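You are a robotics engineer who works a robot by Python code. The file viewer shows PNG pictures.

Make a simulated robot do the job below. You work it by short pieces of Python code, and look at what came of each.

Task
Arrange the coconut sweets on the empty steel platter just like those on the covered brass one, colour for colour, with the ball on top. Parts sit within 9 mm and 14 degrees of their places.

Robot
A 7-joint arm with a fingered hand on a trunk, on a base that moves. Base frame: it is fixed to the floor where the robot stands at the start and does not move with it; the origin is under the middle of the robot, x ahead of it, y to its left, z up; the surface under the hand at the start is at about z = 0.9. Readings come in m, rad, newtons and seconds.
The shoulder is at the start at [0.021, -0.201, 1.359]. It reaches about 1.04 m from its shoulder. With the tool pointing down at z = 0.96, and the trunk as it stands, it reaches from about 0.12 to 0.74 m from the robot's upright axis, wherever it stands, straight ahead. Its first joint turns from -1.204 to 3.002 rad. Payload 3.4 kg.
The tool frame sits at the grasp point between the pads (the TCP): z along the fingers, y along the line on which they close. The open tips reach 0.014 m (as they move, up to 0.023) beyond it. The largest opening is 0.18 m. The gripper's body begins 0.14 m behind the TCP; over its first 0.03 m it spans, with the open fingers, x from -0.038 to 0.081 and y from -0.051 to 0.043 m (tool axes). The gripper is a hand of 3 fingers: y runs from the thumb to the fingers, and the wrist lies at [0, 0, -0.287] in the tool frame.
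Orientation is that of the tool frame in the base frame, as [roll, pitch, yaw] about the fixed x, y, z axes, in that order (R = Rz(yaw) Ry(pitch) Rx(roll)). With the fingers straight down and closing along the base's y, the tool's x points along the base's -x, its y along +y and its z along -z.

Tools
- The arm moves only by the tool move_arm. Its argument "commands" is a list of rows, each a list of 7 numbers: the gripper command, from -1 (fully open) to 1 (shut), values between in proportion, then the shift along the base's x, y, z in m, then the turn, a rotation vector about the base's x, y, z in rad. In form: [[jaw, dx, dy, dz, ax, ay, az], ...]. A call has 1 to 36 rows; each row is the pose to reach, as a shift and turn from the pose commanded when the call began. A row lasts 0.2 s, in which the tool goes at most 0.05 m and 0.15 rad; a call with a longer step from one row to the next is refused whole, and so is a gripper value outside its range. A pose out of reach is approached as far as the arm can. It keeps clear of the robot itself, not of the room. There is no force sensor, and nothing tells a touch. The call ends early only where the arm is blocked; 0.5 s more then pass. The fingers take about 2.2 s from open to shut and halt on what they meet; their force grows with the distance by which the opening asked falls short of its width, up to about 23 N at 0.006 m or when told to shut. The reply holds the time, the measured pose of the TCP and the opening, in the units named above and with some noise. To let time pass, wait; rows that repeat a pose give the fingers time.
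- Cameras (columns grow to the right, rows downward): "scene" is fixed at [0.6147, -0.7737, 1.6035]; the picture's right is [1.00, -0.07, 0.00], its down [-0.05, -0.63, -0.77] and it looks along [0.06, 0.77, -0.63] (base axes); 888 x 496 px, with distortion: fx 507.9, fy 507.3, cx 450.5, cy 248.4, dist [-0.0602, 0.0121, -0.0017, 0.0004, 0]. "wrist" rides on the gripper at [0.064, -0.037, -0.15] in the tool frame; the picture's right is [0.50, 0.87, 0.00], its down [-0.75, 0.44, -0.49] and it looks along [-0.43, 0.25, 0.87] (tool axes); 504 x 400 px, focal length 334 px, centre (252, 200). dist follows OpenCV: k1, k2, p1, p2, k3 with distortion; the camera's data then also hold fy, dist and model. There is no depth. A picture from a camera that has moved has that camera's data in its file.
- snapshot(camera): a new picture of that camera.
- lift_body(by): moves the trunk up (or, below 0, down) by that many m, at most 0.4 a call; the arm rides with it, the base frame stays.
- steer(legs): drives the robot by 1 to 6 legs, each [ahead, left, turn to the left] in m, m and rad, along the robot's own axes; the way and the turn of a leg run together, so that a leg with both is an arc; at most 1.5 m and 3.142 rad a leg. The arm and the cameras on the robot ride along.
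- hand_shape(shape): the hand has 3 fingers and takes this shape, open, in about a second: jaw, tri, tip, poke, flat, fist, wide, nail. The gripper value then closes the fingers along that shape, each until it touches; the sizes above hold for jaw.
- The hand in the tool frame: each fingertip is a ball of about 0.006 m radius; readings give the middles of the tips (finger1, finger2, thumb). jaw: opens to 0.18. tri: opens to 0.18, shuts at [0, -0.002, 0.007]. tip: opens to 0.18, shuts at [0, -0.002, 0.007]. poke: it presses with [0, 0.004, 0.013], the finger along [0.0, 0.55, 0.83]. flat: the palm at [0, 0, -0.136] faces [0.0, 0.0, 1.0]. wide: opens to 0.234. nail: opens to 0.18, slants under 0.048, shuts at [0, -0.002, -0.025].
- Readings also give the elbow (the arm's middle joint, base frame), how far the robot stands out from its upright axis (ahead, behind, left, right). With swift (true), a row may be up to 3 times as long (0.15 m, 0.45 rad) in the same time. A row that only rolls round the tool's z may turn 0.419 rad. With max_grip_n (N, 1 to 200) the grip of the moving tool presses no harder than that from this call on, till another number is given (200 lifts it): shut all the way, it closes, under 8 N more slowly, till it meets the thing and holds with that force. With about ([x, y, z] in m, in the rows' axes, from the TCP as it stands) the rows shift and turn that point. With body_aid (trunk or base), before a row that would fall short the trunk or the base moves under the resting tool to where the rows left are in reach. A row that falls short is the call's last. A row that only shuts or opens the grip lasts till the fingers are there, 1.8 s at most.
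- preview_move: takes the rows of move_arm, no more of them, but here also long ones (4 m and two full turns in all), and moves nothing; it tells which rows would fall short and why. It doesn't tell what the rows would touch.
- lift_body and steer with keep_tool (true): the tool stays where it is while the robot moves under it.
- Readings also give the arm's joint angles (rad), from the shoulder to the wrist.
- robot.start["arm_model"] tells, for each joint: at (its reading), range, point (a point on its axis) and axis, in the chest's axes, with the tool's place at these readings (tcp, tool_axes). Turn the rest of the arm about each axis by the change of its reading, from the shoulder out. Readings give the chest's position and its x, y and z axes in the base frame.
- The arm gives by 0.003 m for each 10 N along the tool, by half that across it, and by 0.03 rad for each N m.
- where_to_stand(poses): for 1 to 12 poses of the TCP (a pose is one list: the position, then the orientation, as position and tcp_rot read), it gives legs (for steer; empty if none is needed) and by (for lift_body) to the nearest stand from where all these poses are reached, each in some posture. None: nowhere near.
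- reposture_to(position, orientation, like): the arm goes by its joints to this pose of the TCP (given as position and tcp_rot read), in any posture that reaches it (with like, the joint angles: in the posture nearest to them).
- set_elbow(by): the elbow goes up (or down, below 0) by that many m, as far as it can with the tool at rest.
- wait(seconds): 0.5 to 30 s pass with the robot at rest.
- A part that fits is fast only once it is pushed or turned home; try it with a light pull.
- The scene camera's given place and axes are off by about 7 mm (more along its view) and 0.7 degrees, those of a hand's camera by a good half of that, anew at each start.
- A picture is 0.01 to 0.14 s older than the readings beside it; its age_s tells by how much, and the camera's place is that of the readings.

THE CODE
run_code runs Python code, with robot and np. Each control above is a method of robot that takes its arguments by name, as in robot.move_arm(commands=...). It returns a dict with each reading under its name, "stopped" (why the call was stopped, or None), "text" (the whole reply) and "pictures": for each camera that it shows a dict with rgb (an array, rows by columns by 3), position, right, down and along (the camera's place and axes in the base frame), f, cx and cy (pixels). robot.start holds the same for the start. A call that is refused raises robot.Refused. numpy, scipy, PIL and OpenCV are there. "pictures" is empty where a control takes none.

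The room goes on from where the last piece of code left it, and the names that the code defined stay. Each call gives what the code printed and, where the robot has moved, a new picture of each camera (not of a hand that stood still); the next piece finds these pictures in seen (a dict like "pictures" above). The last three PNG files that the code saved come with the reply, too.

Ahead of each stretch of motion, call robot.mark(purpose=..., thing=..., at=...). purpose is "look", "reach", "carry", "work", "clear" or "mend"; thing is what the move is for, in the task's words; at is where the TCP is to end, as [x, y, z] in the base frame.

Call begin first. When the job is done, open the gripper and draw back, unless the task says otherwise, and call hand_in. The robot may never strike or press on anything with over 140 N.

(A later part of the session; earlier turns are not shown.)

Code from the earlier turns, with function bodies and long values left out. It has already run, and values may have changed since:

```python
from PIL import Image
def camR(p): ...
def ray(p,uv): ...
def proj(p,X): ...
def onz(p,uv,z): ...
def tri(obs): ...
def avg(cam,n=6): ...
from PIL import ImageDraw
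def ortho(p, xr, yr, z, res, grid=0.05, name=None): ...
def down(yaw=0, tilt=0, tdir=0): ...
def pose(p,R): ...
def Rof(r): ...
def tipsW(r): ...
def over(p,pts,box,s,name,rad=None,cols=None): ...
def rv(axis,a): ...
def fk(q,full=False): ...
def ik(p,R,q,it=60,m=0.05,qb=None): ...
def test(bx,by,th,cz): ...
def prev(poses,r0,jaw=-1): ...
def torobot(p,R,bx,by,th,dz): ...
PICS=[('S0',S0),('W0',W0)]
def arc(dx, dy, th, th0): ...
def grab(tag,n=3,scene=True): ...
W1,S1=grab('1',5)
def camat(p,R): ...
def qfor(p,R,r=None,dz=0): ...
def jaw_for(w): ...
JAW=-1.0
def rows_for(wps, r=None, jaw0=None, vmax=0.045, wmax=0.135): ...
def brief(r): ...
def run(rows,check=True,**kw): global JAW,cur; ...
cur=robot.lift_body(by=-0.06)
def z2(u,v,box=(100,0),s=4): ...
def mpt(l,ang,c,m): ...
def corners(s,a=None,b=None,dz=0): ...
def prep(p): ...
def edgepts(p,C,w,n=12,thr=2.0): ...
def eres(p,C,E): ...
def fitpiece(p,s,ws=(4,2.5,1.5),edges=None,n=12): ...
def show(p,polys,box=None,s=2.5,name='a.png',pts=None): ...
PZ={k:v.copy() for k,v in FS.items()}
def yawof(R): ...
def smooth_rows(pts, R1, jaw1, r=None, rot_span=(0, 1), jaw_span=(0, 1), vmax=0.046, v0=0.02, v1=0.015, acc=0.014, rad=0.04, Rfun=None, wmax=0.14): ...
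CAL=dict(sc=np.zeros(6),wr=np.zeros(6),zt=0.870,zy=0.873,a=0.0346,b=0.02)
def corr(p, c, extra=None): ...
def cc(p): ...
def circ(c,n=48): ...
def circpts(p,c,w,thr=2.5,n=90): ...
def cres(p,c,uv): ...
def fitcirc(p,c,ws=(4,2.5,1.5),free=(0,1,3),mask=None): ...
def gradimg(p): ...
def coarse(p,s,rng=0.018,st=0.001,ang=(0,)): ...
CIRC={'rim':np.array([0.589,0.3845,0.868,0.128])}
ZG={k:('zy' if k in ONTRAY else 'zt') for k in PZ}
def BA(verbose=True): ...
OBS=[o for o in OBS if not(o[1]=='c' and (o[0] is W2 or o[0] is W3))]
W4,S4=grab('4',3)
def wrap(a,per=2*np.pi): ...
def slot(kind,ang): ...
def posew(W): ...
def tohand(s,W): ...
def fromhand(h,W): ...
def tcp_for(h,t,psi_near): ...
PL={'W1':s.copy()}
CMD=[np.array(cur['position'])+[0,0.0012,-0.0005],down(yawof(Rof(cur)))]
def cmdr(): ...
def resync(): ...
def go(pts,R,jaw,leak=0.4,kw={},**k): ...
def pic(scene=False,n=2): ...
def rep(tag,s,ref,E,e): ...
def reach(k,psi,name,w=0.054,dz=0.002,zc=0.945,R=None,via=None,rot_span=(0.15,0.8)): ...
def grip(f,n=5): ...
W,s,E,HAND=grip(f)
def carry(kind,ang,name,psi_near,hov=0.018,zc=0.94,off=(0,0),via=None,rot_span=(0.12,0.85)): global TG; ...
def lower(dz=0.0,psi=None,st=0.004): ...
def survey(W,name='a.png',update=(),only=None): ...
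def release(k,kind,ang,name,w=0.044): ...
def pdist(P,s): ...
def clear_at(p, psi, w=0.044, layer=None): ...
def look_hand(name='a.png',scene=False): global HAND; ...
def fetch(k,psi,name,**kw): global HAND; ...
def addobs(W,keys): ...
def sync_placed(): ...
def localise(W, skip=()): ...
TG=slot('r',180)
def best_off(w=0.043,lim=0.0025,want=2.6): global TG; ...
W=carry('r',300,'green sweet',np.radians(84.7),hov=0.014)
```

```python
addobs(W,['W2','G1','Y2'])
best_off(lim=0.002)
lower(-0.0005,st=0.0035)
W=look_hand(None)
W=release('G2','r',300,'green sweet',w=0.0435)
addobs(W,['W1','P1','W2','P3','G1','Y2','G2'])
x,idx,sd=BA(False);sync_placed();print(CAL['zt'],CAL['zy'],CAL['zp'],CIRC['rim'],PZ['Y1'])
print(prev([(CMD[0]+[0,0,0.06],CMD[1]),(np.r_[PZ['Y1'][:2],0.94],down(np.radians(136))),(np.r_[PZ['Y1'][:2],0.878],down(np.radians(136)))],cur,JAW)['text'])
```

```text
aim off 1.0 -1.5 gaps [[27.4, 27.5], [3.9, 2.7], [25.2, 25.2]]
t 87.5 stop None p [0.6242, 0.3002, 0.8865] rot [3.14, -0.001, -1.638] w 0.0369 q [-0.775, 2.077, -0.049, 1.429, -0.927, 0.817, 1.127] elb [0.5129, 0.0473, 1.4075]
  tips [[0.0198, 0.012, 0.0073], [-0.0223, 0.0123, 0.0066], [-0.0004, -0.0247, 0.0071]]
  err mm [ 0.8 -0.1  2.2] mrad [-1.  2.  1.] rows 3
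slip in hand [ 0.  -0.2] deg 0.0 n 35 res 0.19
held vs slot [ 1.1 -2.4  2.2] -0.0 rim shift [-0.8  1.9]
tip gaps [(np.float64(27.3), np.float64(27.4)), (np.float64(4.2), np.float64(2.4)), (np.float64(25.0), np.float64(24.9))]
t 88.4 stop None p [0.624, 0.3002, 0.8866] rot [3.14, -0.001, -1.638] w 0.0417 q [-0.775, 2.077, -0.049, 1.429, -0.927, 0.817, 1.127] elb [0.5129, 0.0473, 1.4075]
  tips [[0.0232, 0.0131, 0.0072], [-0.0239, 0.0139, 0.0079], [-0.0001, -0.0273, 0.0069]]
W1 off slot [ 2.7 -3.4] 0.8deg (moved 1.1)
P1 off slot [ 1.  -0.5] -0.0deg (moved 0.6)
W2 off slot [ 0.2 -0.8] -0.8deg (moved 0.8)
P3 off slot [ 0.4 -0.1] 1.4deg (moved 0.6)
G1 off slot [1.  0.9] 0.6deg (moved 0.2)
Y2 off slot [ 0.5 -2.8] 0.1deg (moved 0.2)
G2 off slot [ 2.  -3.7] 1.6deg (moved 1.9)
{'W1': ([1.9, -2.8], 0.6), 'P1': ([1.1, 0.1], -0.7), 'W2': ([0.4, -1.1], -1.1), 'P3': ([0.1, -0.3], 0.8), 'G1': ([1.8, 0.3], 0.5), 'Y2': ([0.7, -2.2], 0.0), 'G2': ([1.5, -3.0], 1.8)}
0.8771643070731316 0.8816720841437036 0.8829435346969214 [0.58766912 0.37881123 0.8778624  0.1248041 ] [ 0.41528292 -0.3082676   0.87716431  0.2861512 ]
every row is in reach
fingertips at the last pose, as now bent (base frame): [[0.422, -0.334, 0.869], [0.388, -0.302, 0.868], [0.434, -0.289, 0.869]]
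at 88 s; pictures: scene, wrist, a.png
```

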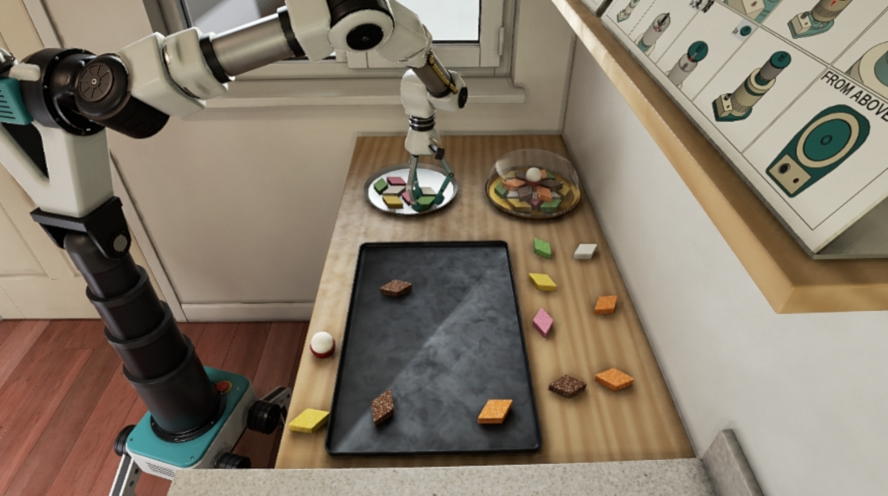

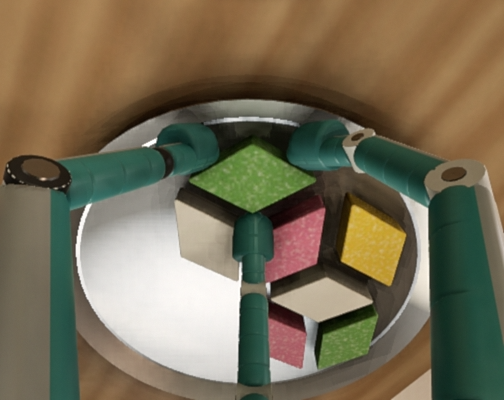

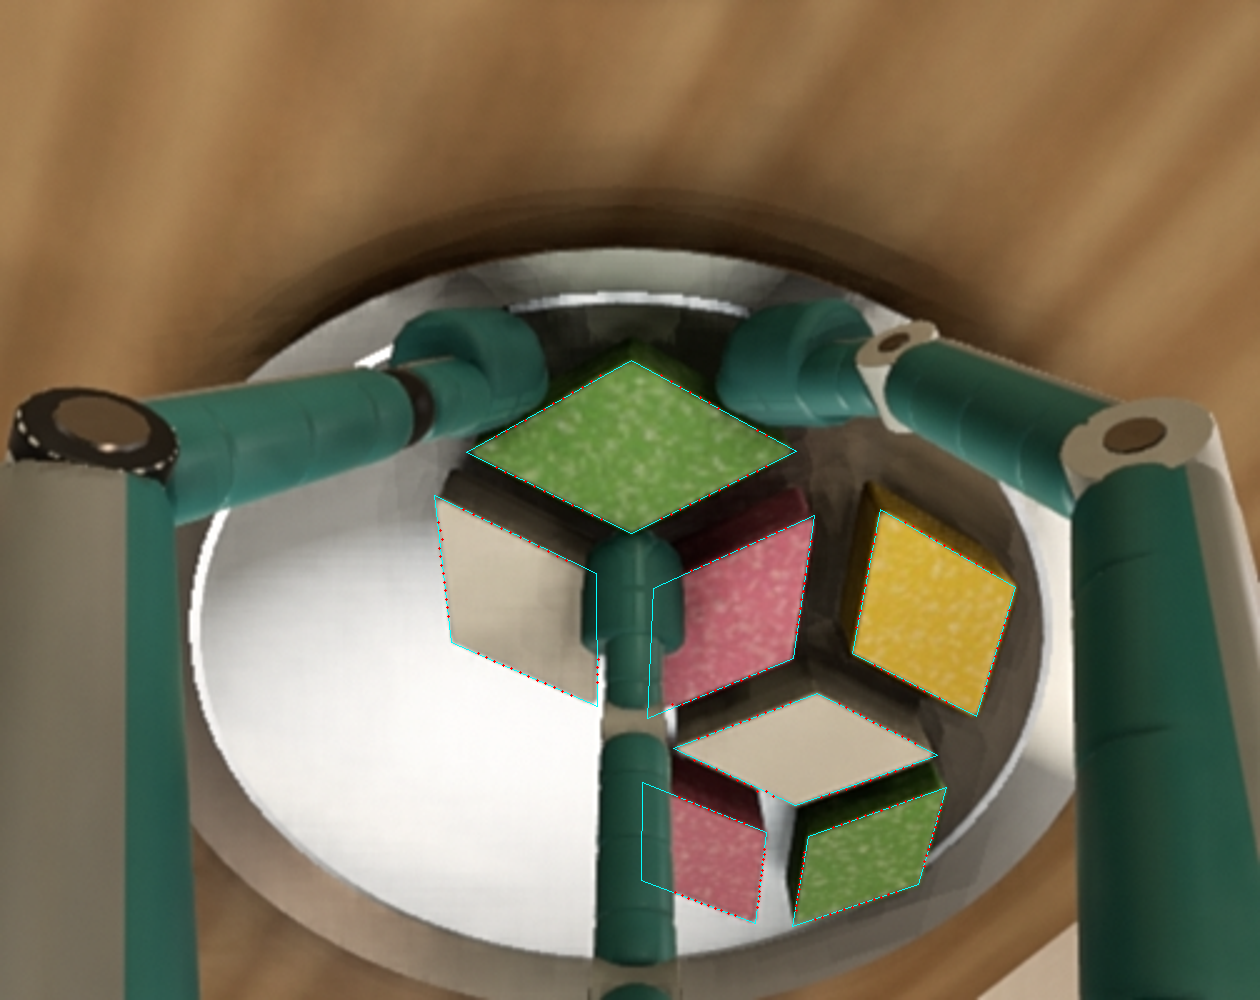

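```python
ZP=0.8825
for v in PL.values(): v[2]=ZP
PZ['Y1'][0]-=0.001
fetch('Y1',PZ['Y1'][3]+np.radians(120),'yellow sweet',dz=0.0015,w=0.050,zc=0.95)
```

```text
t 93.9 stop None p [0.4134, -0.3085, 0.8778] rot [-3.139, 0.0, -0.761] w 0.0494 q [0.656, 2.506, -2.499, 2.203, 0.394, 0.07, -2.218] elb [0.3211, -0.2653, 1.5192]
  tips [[0.0267, 0.0165, 0.0074], [-0.0268, 0.0165, 0.0081], [0.0, -0.0315, 0.0071]]
  err mm [-0.9 -0.2 -0.9] mrad [ 2. -2.  0.] rows 20
piece vs plan [ 0.7 -1.3] deg 0.3 n 48 res 0.18
  in tool [ 0.4 -0.1  1.6] -119.7
t 94.9 stop None p [0.4134, -0.3084, 0.8777] rot [-3.139, 0.0, -0.762] w 0.0364 q [0.656, 2.506, -2.499, 2.203, 0.394, 0.07, -2.217] elb [0.3211, -0.2653, 1.5192]
  tips [[0.0211, 0.0123, 0.0072], [-0.0203, 0.0101, 0.0078], [0.0001, -0.0247, 0.0067]]
moved by grip [0.5 0.2] deg 0.4 n 42 res 0.17
at 95 s; pictures: scene, wrist, b.png
```

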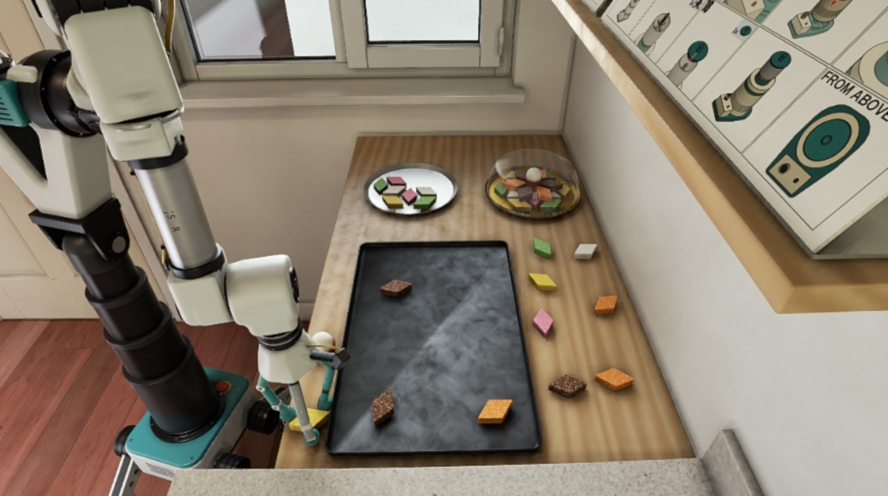

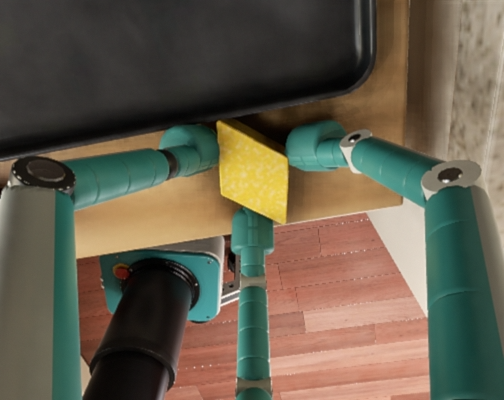

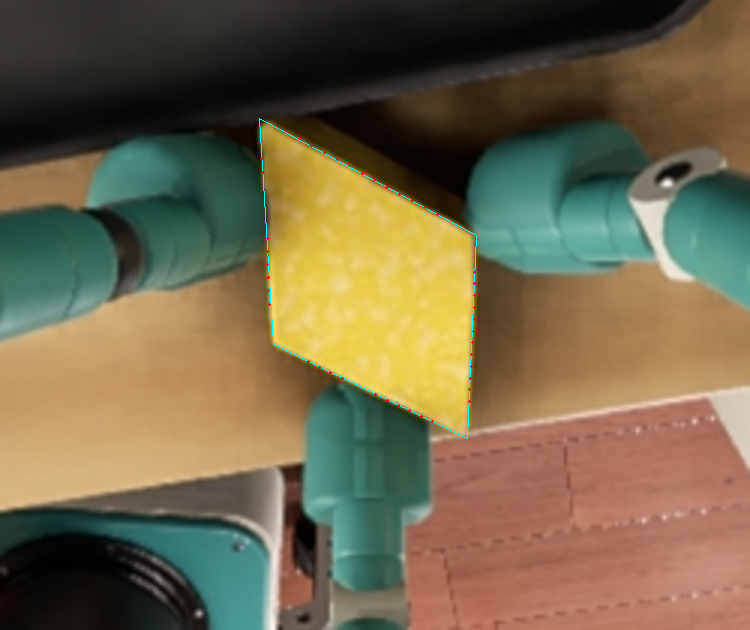

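```python
TG=slot('r',120);p,psi=tcp_for(HAND,TG,np.radians(144.7));print(p,np.degrees(psi))
robot.mark(purpose='carry',thing='yellow sweet',at=list(map(float,p)))
p0=CMD[0]
go([p0+[-0.004,0,0.018],np.r_[p0[0]-0.004,p0[1],0.955],(0.53,0.0,0.955),np.r_[p[:2],0.945],p+[0,0,0.014]],down(psi),1,v0=0.005,v1=0.008,acc=0.010,rad=0.028,rot_span=(0.12,0.85))
W=look_hand()
```

```text
[0.55273902 0.45317267 0.8840568 ] 144.02732592744206
t 100.7 stop None p [0.5547, 0.4528, 0.897] rot [-3.141, -0.003, -0.631] w 0.0371 q [-1.019, 2.498, 0.003, 1.309, -0.475, 0.761, 0.103] elb [0.4548, 0.1976, 1.4263]
  tips [[0.0211, 0.0123, 0.0072], [-0.0194, 0.0093, 0.0072], [0.0001, -0.0247, 0.0067]]
  err mm [ 2.  -0.4 -1.1] mrad [-1. -3. -3.] rows 23
slip in hand [ 1.3 -0.4] deg 0.8 n 45 res 0.32
held vs slot [ 2.6 -1.2 13. ] 0.6 rim shift [0.1 1.3]
tip gaps [(np.float64(2.8), np.float64(-0.2)), (np.float64(27.0), np.float64(27.8)), (np.float64(45.4), np.float64(48.2))]
at 101 s; pictures: scene, wrist, a.png
```

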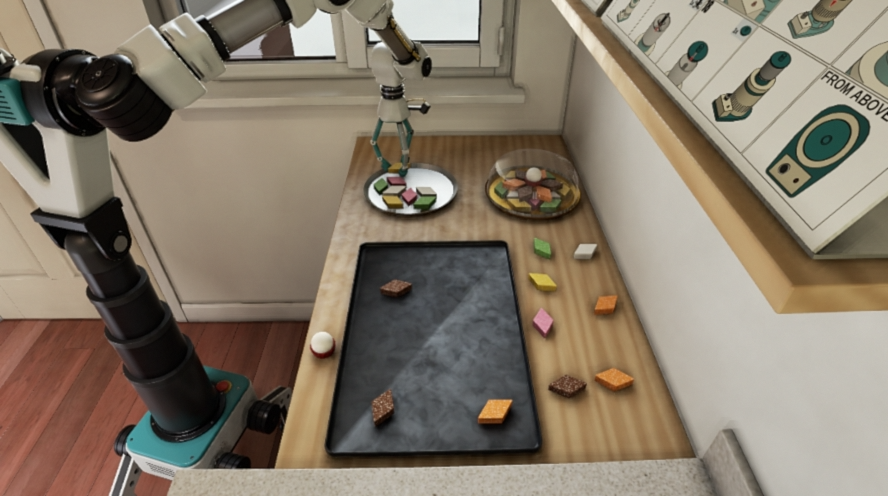

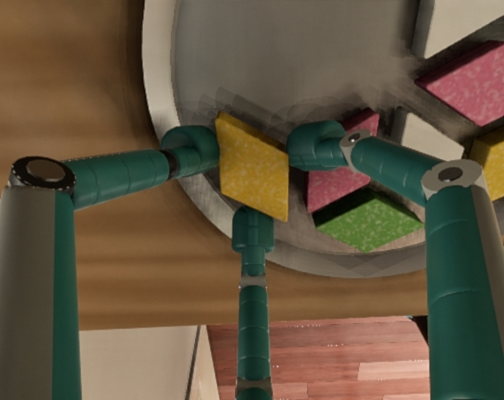

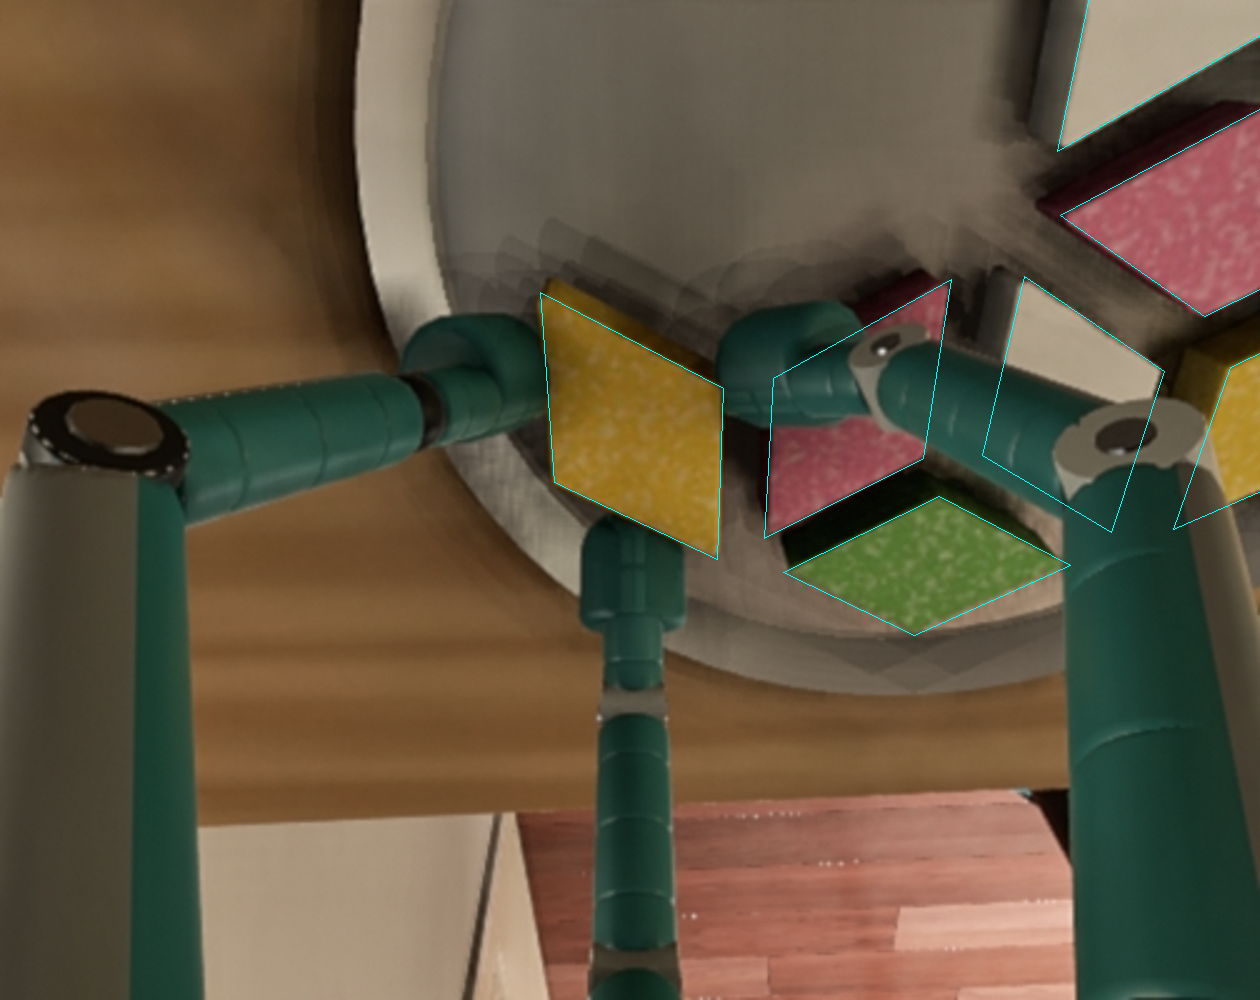

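```python
best_off(lim=0.0015)
lower(-0.0005,st=0.0035)
W=look_hand(None)
W=release('Y1','r',120,'yellow sweet',w=0.0435)
addobs(W,['P3','G1','Y1'])
print(cur['text'])
cS=cc(S1)
print('wall',onz(cS,[(560,135),(695,457),(620,278)],0.8625).round(3).tolist(),'front',onz(cS,[(357,136),(276,467),(316,300)],0.8625).round(3).tolist())
print({k:(PZ[k][:2].round(4).tolist(),round(float(np.degrees(PZ[k][3])),1)) for k in['W3','P2','G3','Y3','O3','O2','B3','O1','B1','B2']})
ortho(cS,(0.76,1.1),(-0.36,0.2),0.8625,0.0005,grid=0.02,name='c.png')
```

```text
aim off 0.0 1.5 gaps [[4.3, 1.6], [28.5, 29.2], [46.8, 49.3]]
t 101.7 stop None p [0.5514, 0.4544, 0.8826] rot [3.139, -0.001, -0.641] w 0.0371 q [-1.063, 2.475, 0.061, 1.285, -0.532, 0.764, 0.147] elb [0.4592, 0.1959, 1.4136]
  tips [[0.0211, 0.0123, 0.0072], [-0.0181, 0.0111, 0.0078], [0.0001, -0.0247, 0.0067]]
  err mm [-0.  -0.7 -1. ] mrad [-3.  1.  1.] rows 3
slip in hand [ 0.3 -0. ] deg 0.7 n 43 res 0.43
held vs slot [ 1.4 -0.2  1. ] 0.7 rim shift [-0.2 -1.5]
tip gaps [(np.float64(4.2), np.float64(1.0)), (np.float64(26.6), np.float64(26.8)), (np.float64(46.7), np.float64(49.5))]
t 103.0 stop None p [0.5514, 0.4543, 0.8825] rot [3.14, -0.002, -0.642] w 0.0436 q [-1.063, 2.475, 0.061, 1.285, -0.531, 0.763, 0.147] elb [0.4592, 0.1959, 1.4136]
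  tips [[0.0253, 0.0124, 0.0071], [-0.0232, 0.0135, 0.007], [-0.0001, -0.027, 0.0076]]
P1 off slot [ 1.2 -0.3] -0.4deg (moved 0.5)
W2 off slot [ 0.7 -0.9] -1.4deg (moved 0.4)
P3 off slot [-0.4 -0.9] 1.1deg (moved 0.8)
G1 off slot [1.6 0.6] 0.3deg (moved 0.4)
Y1 off slot [2.6 1.1] 0.4deg (moved 1.9)
time_s: 103.0
position: [0.5514, 0.4543, 0.8825]
tcp_rot: [3.14, -0.002, -0.642]
gripper_width: 0.0436
shape: jaw
fingertips: [[0.0253, 0.0124, 0.0071], [-0.0232, 0.0135, 0.007], [-0.0001, -0.027, 0.0076]]
joint angles: [-1.063, 2.475, 0.061, 1.285, -0.531, 0.763, 0.147]
elbow: [0.4592, 0.1959, 1.4136]
joints allow a turn about the tool's z of: [2.967, -3.316]
trunk travel left (down, up): [-0.404, 0.138]
robot x, y, heading: [-0.0542, 0.0381, 1.262]
stands out: [0.656, 0.28, 0.267, 0.555]
chest position: [-0.0404, 0.0461, 1.2962]
chest axes: [[0.3085, 0.9511, -0.0172], [-0.9512, 0.3087, 0.0053], [0.0104, 0.0147, 0.9998]]
wall [[1.067, 0.672, 0.862], [1.02, -0.415, 0.862], [1.036, -0.001, 0.862]] front [[0.421, 0.711, 0.862], [0.373, -0.382, 0.862], [0.388, -0.022, 0.863]]
{'W3': ([0.981, 0.0861], 25.9), 'P2': ([0.838, -0.1221], 84.8), 'G3': ([0.8841, 0.1041], 111.0), 'Y3': ([0.8605, -0.0076], -40.9), 'O3': ([0.9752, -0.0845], 31.9), 'O2': ([0.9344, -0.2642], -11.7), 'B3': ([0.8495, -0.2718], -2.4), 'O1': ([0.718, -0.3135], 25.7), 'B1': ([0.5338, -0.293], 68.1), 'B2': ([0.553, -0.0094], 8.2)}
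at 103 s; pictures: scene, wrist, a.png, c.png
```

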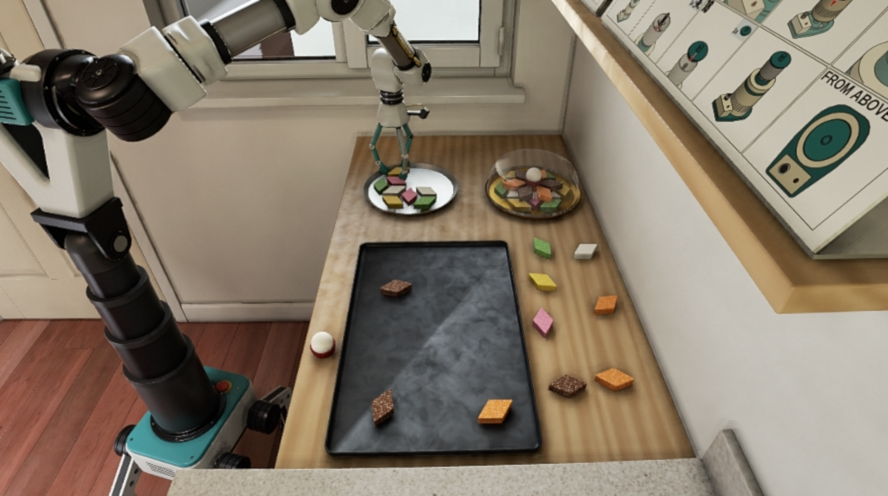

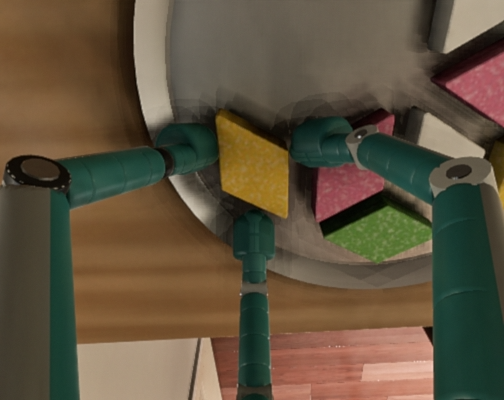

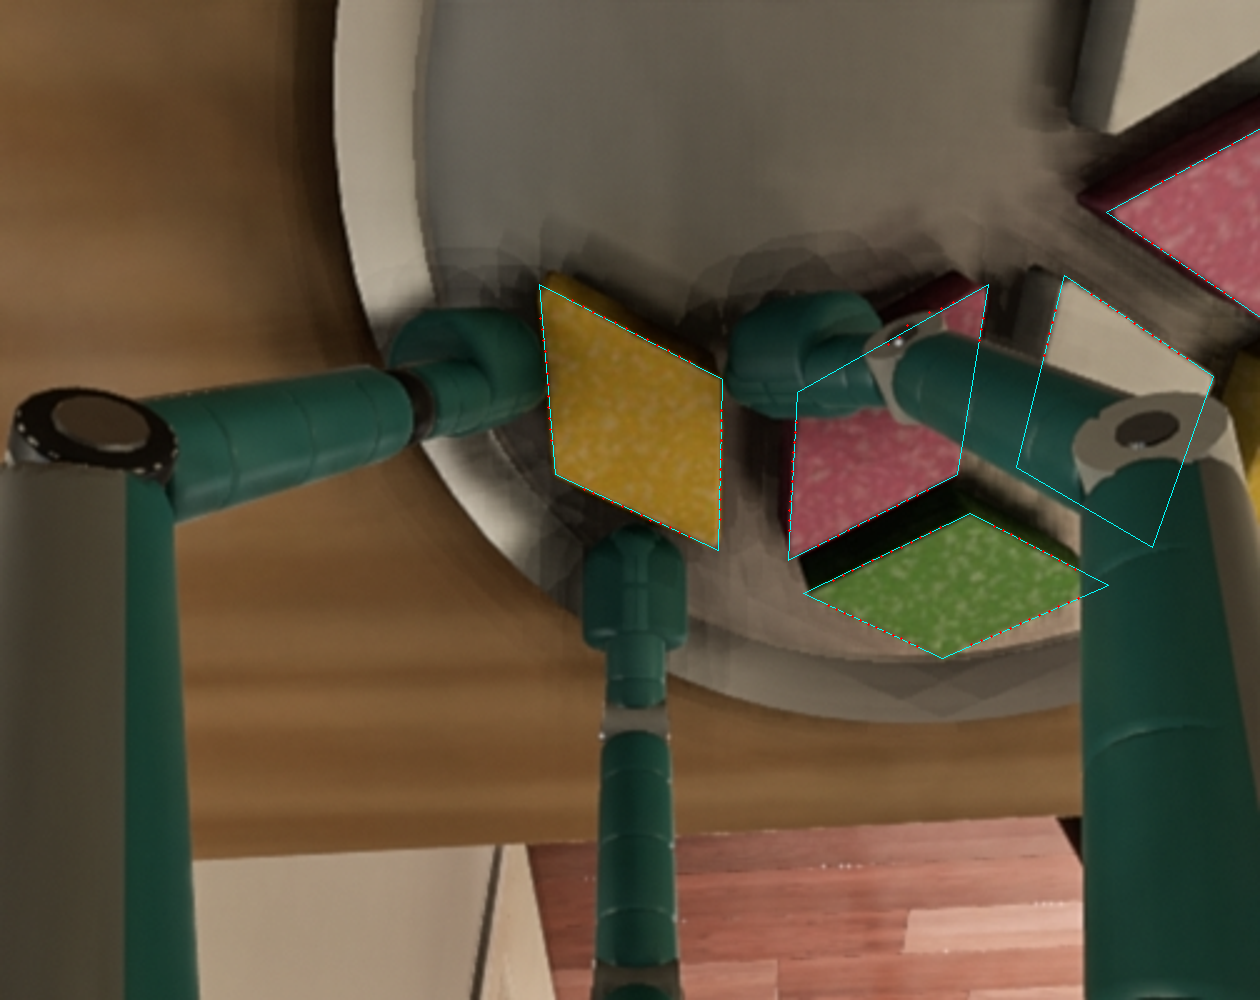

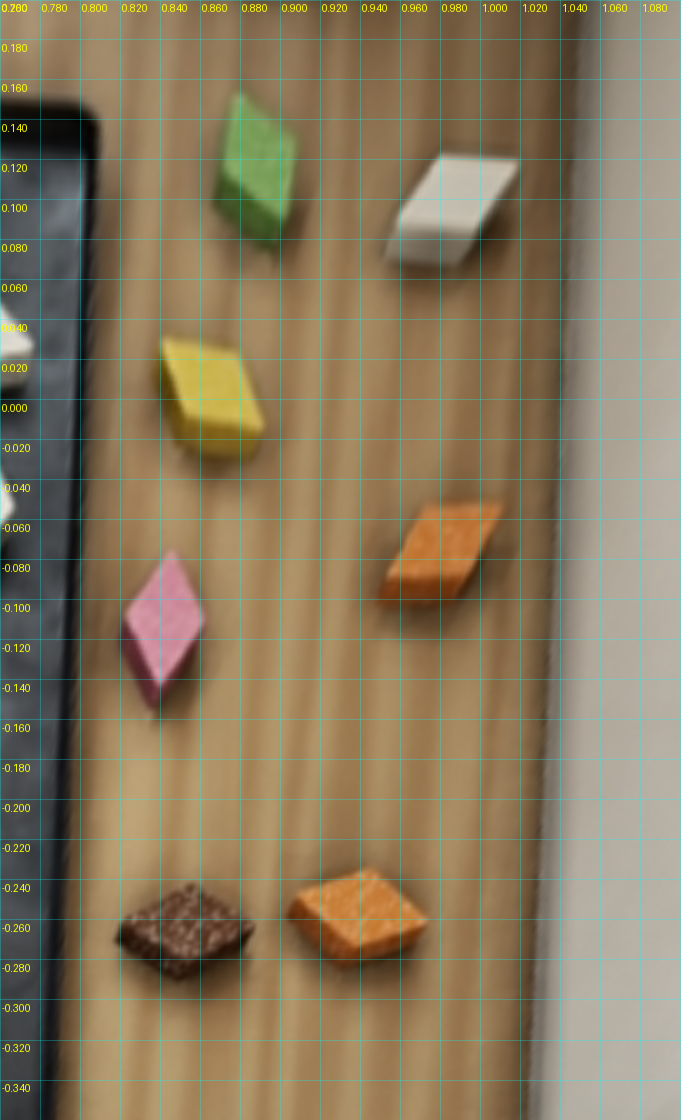

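```python
r=S4['r'];c=cc(S4);R=Rof(r);p=np.array(r['position']);wc=p-0.287*R[:,2]
uv0=proj(S4,r['position'])[0].astype(int)
X,e=tri([(c,np.array([uv0[0]-50+86.8-.5,uv0[1]-60+28.2-.5])),(cc(W4),np.array([27.,165]))]);print('knuckle',(R.T@(X-p)).round(3),e)
u=proj(c,wc)[0];dep=(wc-c['position'])@c['along'];print(u,dep)
box=(int(u[0])-110,int(u[1])-80,int(u[0])+70,int(u[1])+140)
im=over(c,[wc],box,5,None,0.05);d=ImageDraw.Draw(im)
for dx in(0.04,0.06,0.08,0.10):
    a=(proj(c,[wc+[dx,0,0.1],wc+[dx,0,-0.28]])+.5-box[:2])*5;d.line([tuple(a[0]),tuple(a[1])],fill=(0,255,255));d.text(tuple(a[0]),str(dx),fill=(255,0,0))
im.save('a.png')
S=[q for n,q in PICS if n=='S8'][0];r=S['r'];c=cc(S);R=Rof(r);p=np.array(r['position']);wc=p-0.287*R[:,2];u=proj(c,wc)[0]
box=(int(u[0])-90,int(u[1])-70,int(u[0])+70,int(u[1])+130)
im=over(c,[wc],box,5,None,0.05);im.save('b.png')
```

```text
knuckle [ 0.013 -0.065 -0.084] [array([-0.2,  0.1]), array([-2.2, -1.3])]
[492.58957734 150.73426996] 0.8946714648951953
at 103 s; pictures: a.png, b.png
```

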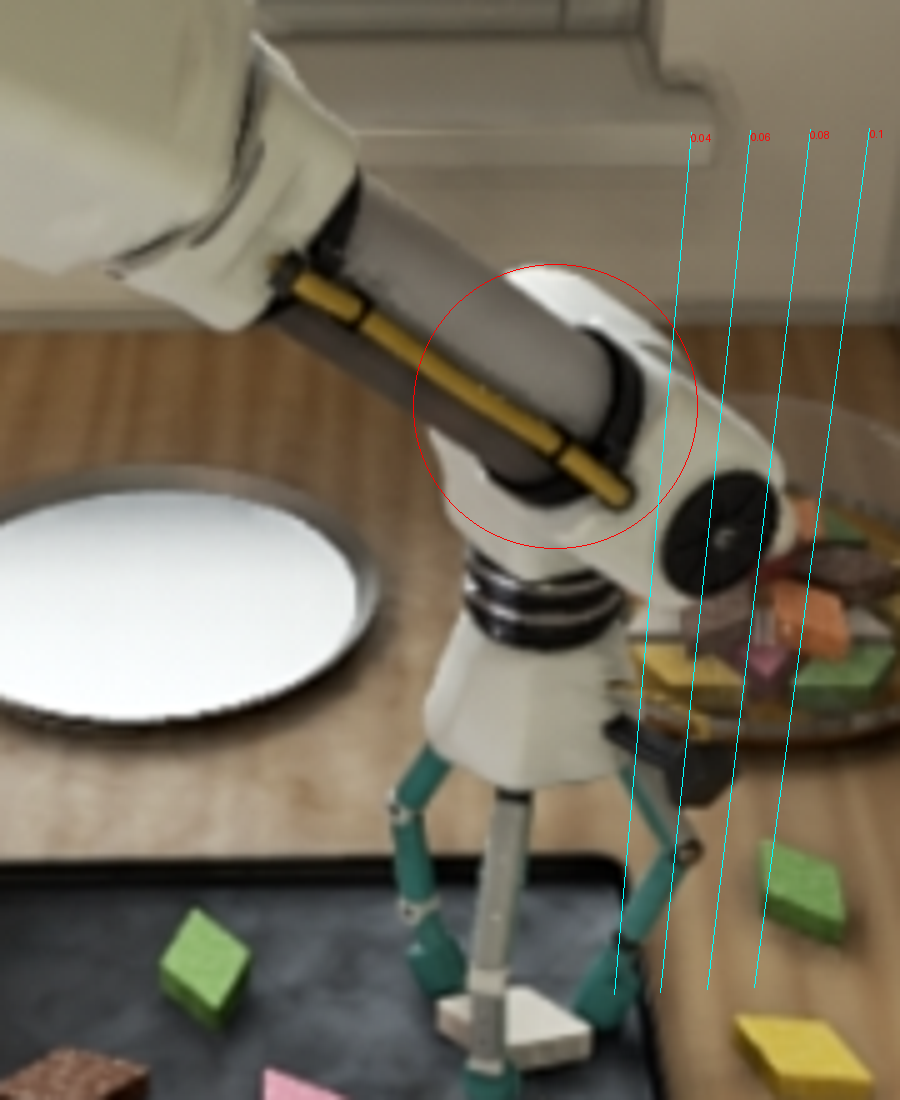

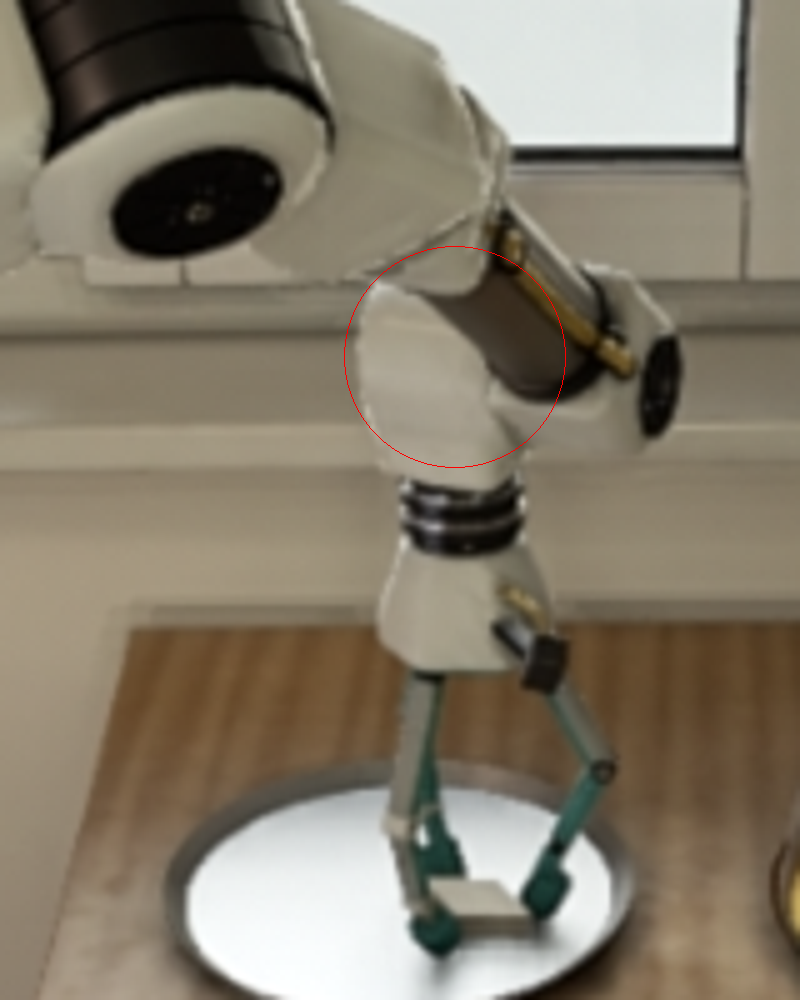

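```python
TILT=[0.0,0.0]
def Rfor(psi): return down(psi,TILT[0],psi+TILT[1])
def tcp_for(h,t,psi_near):
    psi=psi_near+wrap(t[3]-h[3]-psi_near,np.pi);R=Rfor(psi)
    return t[:3]-R@h[:3],psi
def clear_at(p,psi,w=0.044):
    R=Rfor(psi);out=[]
    for tip in np.array(cur['fingertips']):
        u=tip[:2]/np.linalg.norm(tip[:2]);m=[]
        for r in(np.linalg.norm(tip[:2]),w/2+0.006):
            P=(p+R@np.r_[u*r,0.007])
            m.append(min([pdist(P[:2],v)-0.006 for k,v in PL.items() if v[2]>P[2]-0.004] or [0.099]))
        out.append((round(float(1000*m[0]),1),round(float(1000*m[1]),1)))
    return out
def lower(dz=0.0,st=0.004):
    p,psi=tcp_for(HAND,TG,yawof(Rof(cur)));R=Rfor(psi)
    d=CMD[0][2]-(p[2]+dz)
    pts=[np.r_[p[:2],p[2]+dz+d*0.55],p+[0,0,dz]] if d>0.009 else [p+[0,0,dz]]
    go(pts,R,1,v0=st*1.5,v1=st*0.7,acc=0.003,rad=0.004,rot_span=(0,0.6),vmax=st*2.5)
def carry(kind,ang,name,psi_near,hov=0.014,zc=0.94,z0=None,off=(0,0),via=None,rot_span=(0.12,0.85),wmax=0.14):
    global TG
    TG=slot(kind,ang);TG[:2]+=off
    p,psi=tcp_for(HAND,TG,psi_near);print('target',p.round(4),'psi',np.degrees(psi).round(1))
    robot.mark(purpose='carry',thing=name,at=list(map(float,p)))
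    p0=CMD[0]
    go([np.r_[p0[:2],z0 or zc]]+(via or [])+[np.r_[p[:2],max(zc,p[2]+hov+0.03)],p+[0,0,hov]],Rfor(psi),1,v0=0.008,v1=0.008,acc=0.011,rad=0.028,rot_span=rot_span,wmax=wmax)
    return look_hand()
def wallx(y): return 1.0365+0.0432*y
def housing(q,r=None):
    r=r or cur;c=np.array(r['chest position']);Rb=np.array(r['chest axes']).T
    p,R,pts,axs=fk(np.array(q),True);w=Rb@pts[5]+c;a=Rb@axs[5];f=Rb@axs[4]
    return w,a,f
w,a,f=housing(S4['r']['joint angles'],S4['r']);print('S4 wrist',w.round(3),'J6',a.round(2),'J5',f.round(2))
robot.mark(purpose='reach',thing='white sweet by the wall',at=[0.981,0.086,0.88])
p0=CMD[0]
go([np.r_[p0[:2],0.94],(0.72,0.17,0.935)],down(np.radians(85)),jaw_for(0.05),v0=0.008,v1=0.015,acc=0.011,rad=0.028,rot_span=(0.15,1),jaw_span=(0.3,0.9))
bx,by,th=cur['robot x, y, heading']
leg=arc(0.08-bx,0.01-by,1.529-th,th);print(leg)
cur=robot.steer(legs=[leg],keep_tool=True);print(cur['text']);resync()
```

```text
S4 wrist [0.735 0.018 1.176] J6 [-0.42  0.91  0.  ] J5 [ 0.68  0.32 -0.66]
t 105.8 stop None p [0.7198, 0.1709, 0.9363] rot [3.136, 0.002, -1.654] w 0.0502 q [-0.374, 2.091, -0.648, 1.37, -0.599, 0.824, 0.654] elb [0.503, -0.0211, 1.4499]
  tips [[0.0271, 0.0164, 0.0068], [-0.0265, 0.0155, 0.0069], [-0.0003, -0.0313, 0.0074]]
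  err mm [-0.2  0.9  1.3] mrad [2. 5. 4.] rows 11
[-0.004277588778825333, -0.1374519301111514, 0.2669999999999999]
time_s: 109.2
position: [0.7178, 0.1734, 0.9364]
tcp_rot: [-3.14, 0.003, -1.654]
gripper_width: 0.0502
shape: jaw
fingertips: [[0.0271, 0.0164, 0.0068], [-0.0265, 0.0155, 0.0069], [-0.0003, -0.0313, 0.0074]]
joint angles: [0.051, 2.295, -1.271, 1.909, -0.592, 0.478, 0.778]
elbow: [0.5972, 0.0161, 1.5304]
trunk travel left (down, up): [-0.405, 0.138]
robot x, y, heading: [0.0809, 0.0088, 1.527]
stands out: [0.285, 0.286, 0.267, 0.732]
chest position: [0.0937, 0.017, 1.2993]
chest axes: [[0.0434, 0.999, -0.0143], [-0.999, 0.0435, 0.0067], [0.0074, 0.014, 0.9999]]
at 109 s; pictures: scene, wrist
```

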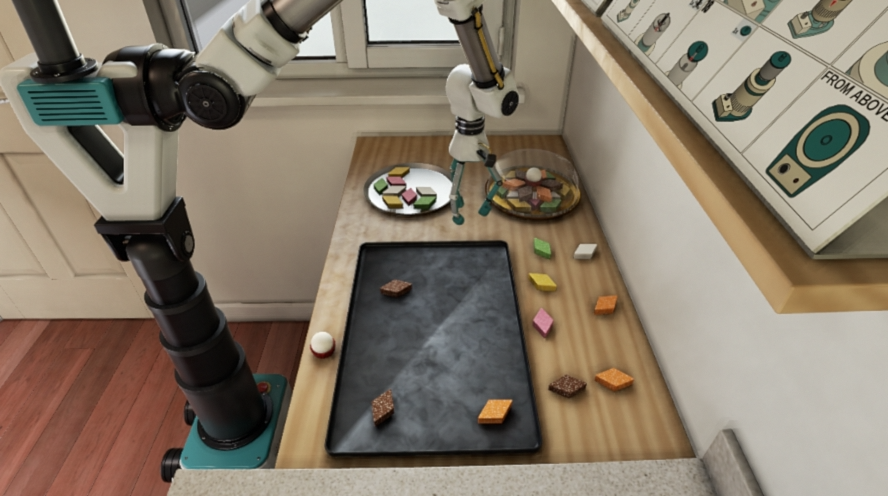

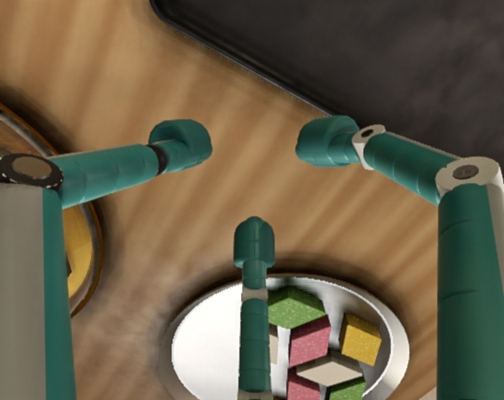

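```python
W=pic();c,d=localise(W);print('shift after base move',d.round(4))
for k in list(ZG):
    if k.endswith('p'): pass
s=PZ['W3'];psi=s[3];tl=np.radians(9);td=psi-np.radians(30)
R=down(psi,tl,td);pW=np.array([s[0],s[1],s[2]+0.003-0.007])-0.007*R[:,2];print(pW)
def wallgap(p,R,q):
    w,a,f=housing(q);w=np.array(p)-0.287*R[:,2]
    n=np.array([0.999,-0.043,0]);ext=max(-0.10*(a@n),0.045*(a@n))+0.042*np.sqrt(1-(a@n)**2)
    return round(wallx(w[1])-w[0]-ext,3),w.round(3)
q,e,el=qfor(pW,R);print(q,e,el,wallgap(pW,R,q))
go([(0.86,0.11,0.92),pW+[-0.03,0.003,0.034]],R,jaw_for(0.05),v0=0.015,v1=0.01,acc=0.011,rad=0.05,rot_span=(0,0.9))
q,e,el=qfor(pW,R);print(q,e,el,wallgap(pW,R,q),'now',wallgap(cur['position'],Rof(cur),cur['joint angles']))
W,S=pic(True);c=cc(W);f,E,e=fitpiece(c,coarse(c,s,0.005),(3,2,1.5));rep('W3 vs plan',f,s,E,e)
show(c,[corners(f)],name='a.png',pts=E[:,1:])
Image.fromarray(S['rgb']).crop((420,40,720,330)).resize((1050,1015),Image.BICUBIC).save('b.png')
```

```text
shift after base move [-0.0007  0.    ]
[0.97985786 0.08613152 0.88007813]
[-0.02  1.89 -1.48  1.1  -0.1   0.64  1.18] 0.0002 [0.66 0.02 1.39] (np.float64(0.054), array([0.935, 0.089, 1.164]))
t 111.8 stop None p [0.9505, 0.0899, 0.9136] rot [-3.064, 0.134, -2.679] w 0.0502 q [-0.002, 2.054, -1.497, 1.326, -0.105, 0.567, 1.183] elb [0.641, 0.0185, 1.4491]
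  tips [[0.0271, 0.0164, 0.0068], [-0.0265, 0.0155, 0.0069], [-0.0003, -0.0313, 0.0074]]
  err mm [ 0.6  0.8 -0.5] mrad [0. 2. 5.] rows 10
[-0.04  1.9  -1.47  1.1  -0.08  0.64  1.16] 0.0 [0.66 0.02 1.39] (np.float64(0.055), array([0.935, 0.089, 1.164])) now (np.float64(0.081), array([0.906, 0.093, 1.197]))
W3 vs plan [0.4 1.2] deg -0.9 n 41 res 0.15
at 112 s; pictures: scene, wrist, a.png, b.png
```

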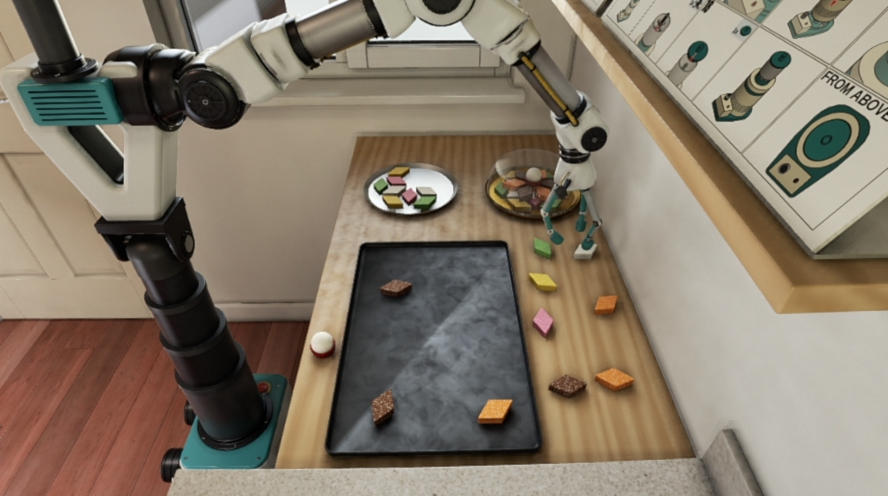

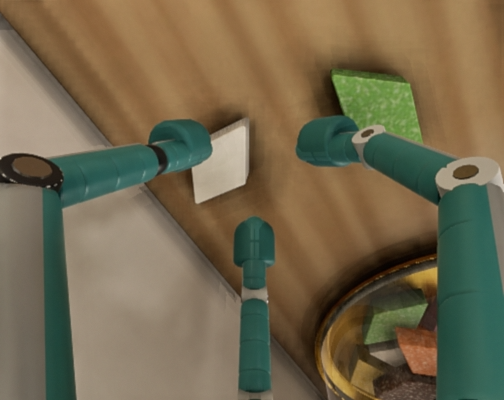

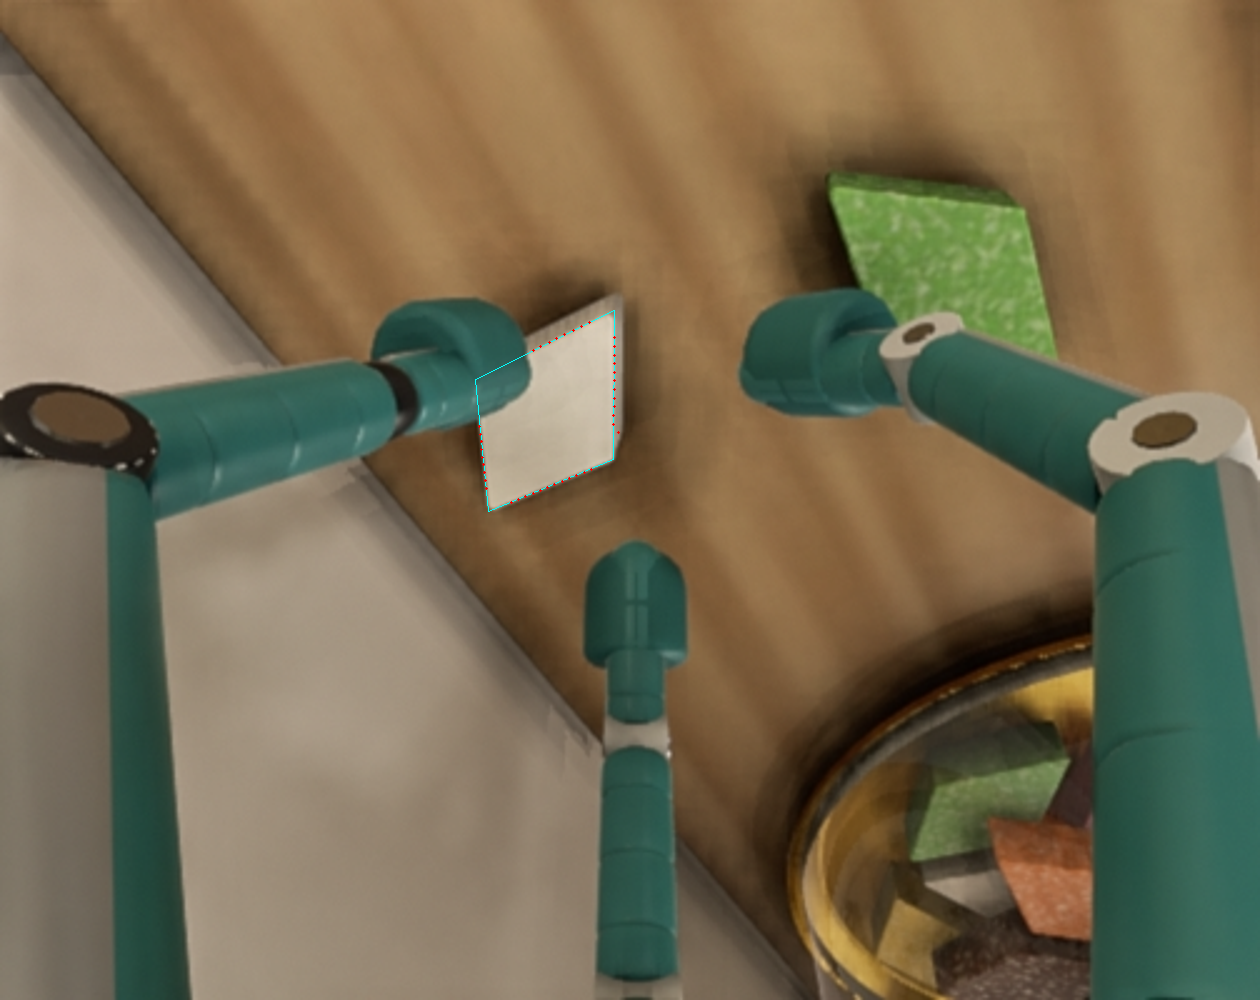

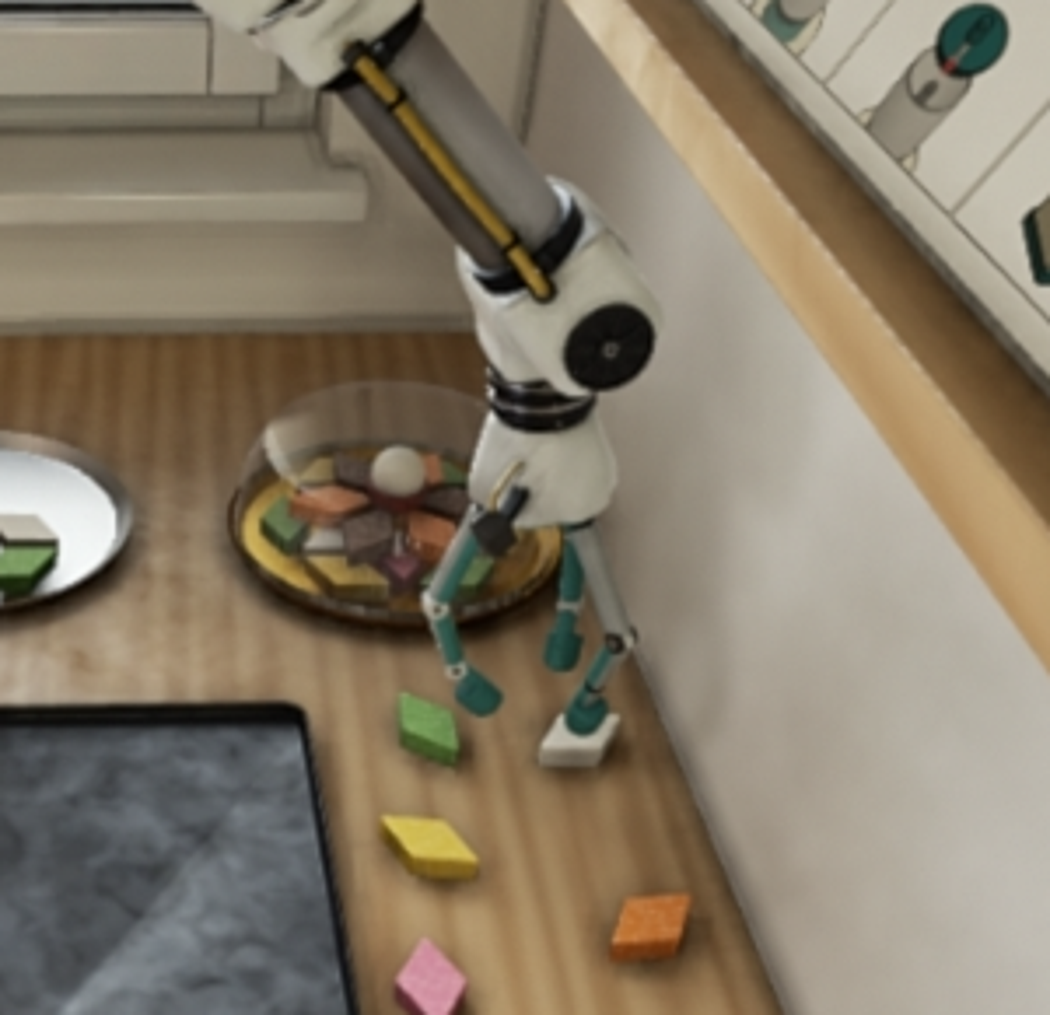

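```python
OBS.append((W,'p','W3',E))
g3,E3,e3=fitpiece(c,PZ['G3'],(4,3,2));rep('G3',g3,PZ['G3'],E3,e3)
s=(f+PZ['W3'])/2;psi=s[3];TILT[:]=[np.radians(5),np.radians(-30)]
R=Rfor(psi);pW=np.array([s[0],s[1],s[2]+0.0015-0.007])-0.007*R[:,2]
q,e,el=qfor(pW,R);print(q,e,el,wallgap(pW,R,q))
go([pW+[0,0,0.028],pW],R,jaw_for(0.052),v0=0.012,v1=0.005,acc=0.006,rad=0.012,rot_span=(0,0.5),jaw_span=(0,0.4))
W=pic();c=cc(W);f,E,e=fitpiece(c,coarse(c,s,0.004),(3,2,1.5));rep('piece vs plan',f,s,E,e)
h=tohand(f,W);print('  in tool',(1000*h[:3]).round(1),np.degrees(h[3]).round(1),'tips z',tipsW(cur)[:,2].round(4))
assert np.linalg.norm(h[:2])<0.0045
W,s,E,HAND=grip(f)
show(cc(W),[corners(s)],(130,80,380,290),4,name='b.png',pts=E[:,1:])
```

```text
G3 [0.6 1.5] deg 0.6 n 32 res 0.14
[-0.06  1.85 -1.45  0.98 -0.06  0.78  1.15] 0.0 [0.67 0.02 1.37] (np.float64(0.036), array([0.956, 0.089, 1.165]))
t 113.3 stop None p [0.9819, 0.0865, 0.8786] rot [-3.096, 0.074, -2.694] w 0.0521 q [-0.049, 1.881, -1.471, 1.038, -0.056, 0.749, 1.15] elb [0.6606, 0.0203, 1.3862]
  tips [[0.0271, 0.0164, 0.0068], [-0.0265, 0.0155, 0.0069], [0.0003, -0.0314, 0.007]]
  err mm [ 1.3 -0.2 -0. ] mrad [-2.  1.  2.] rows 5
piece vs plan [-1.  -0.7] deg -0.7 n 48 res 0.47
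  in tool [-0.7  0.   2.6] -0.7 tips z [0.8691 0.873  0.873 ]
t 114.8 stop None p [0.9818, 0.0865, 0.8784] rot [-3.096, 0.074, -2.694] w 0.0387 q [-0.049, 1.881, -1.471, 1.038, -0.056, 0.749, 1.15] elb [0.6606, 0.0203, 1.3862]
  tips [[0.0201, 0.0121, 0.0071], [-0.0206, 0.0126, 0.0074], [0.0003, -0.0242, 0.0074]]
moved by grip [1.3 0.3] deg 1.0 n 36 res 0.41
at 115 s; pictures: scene, wrist, b.png
```

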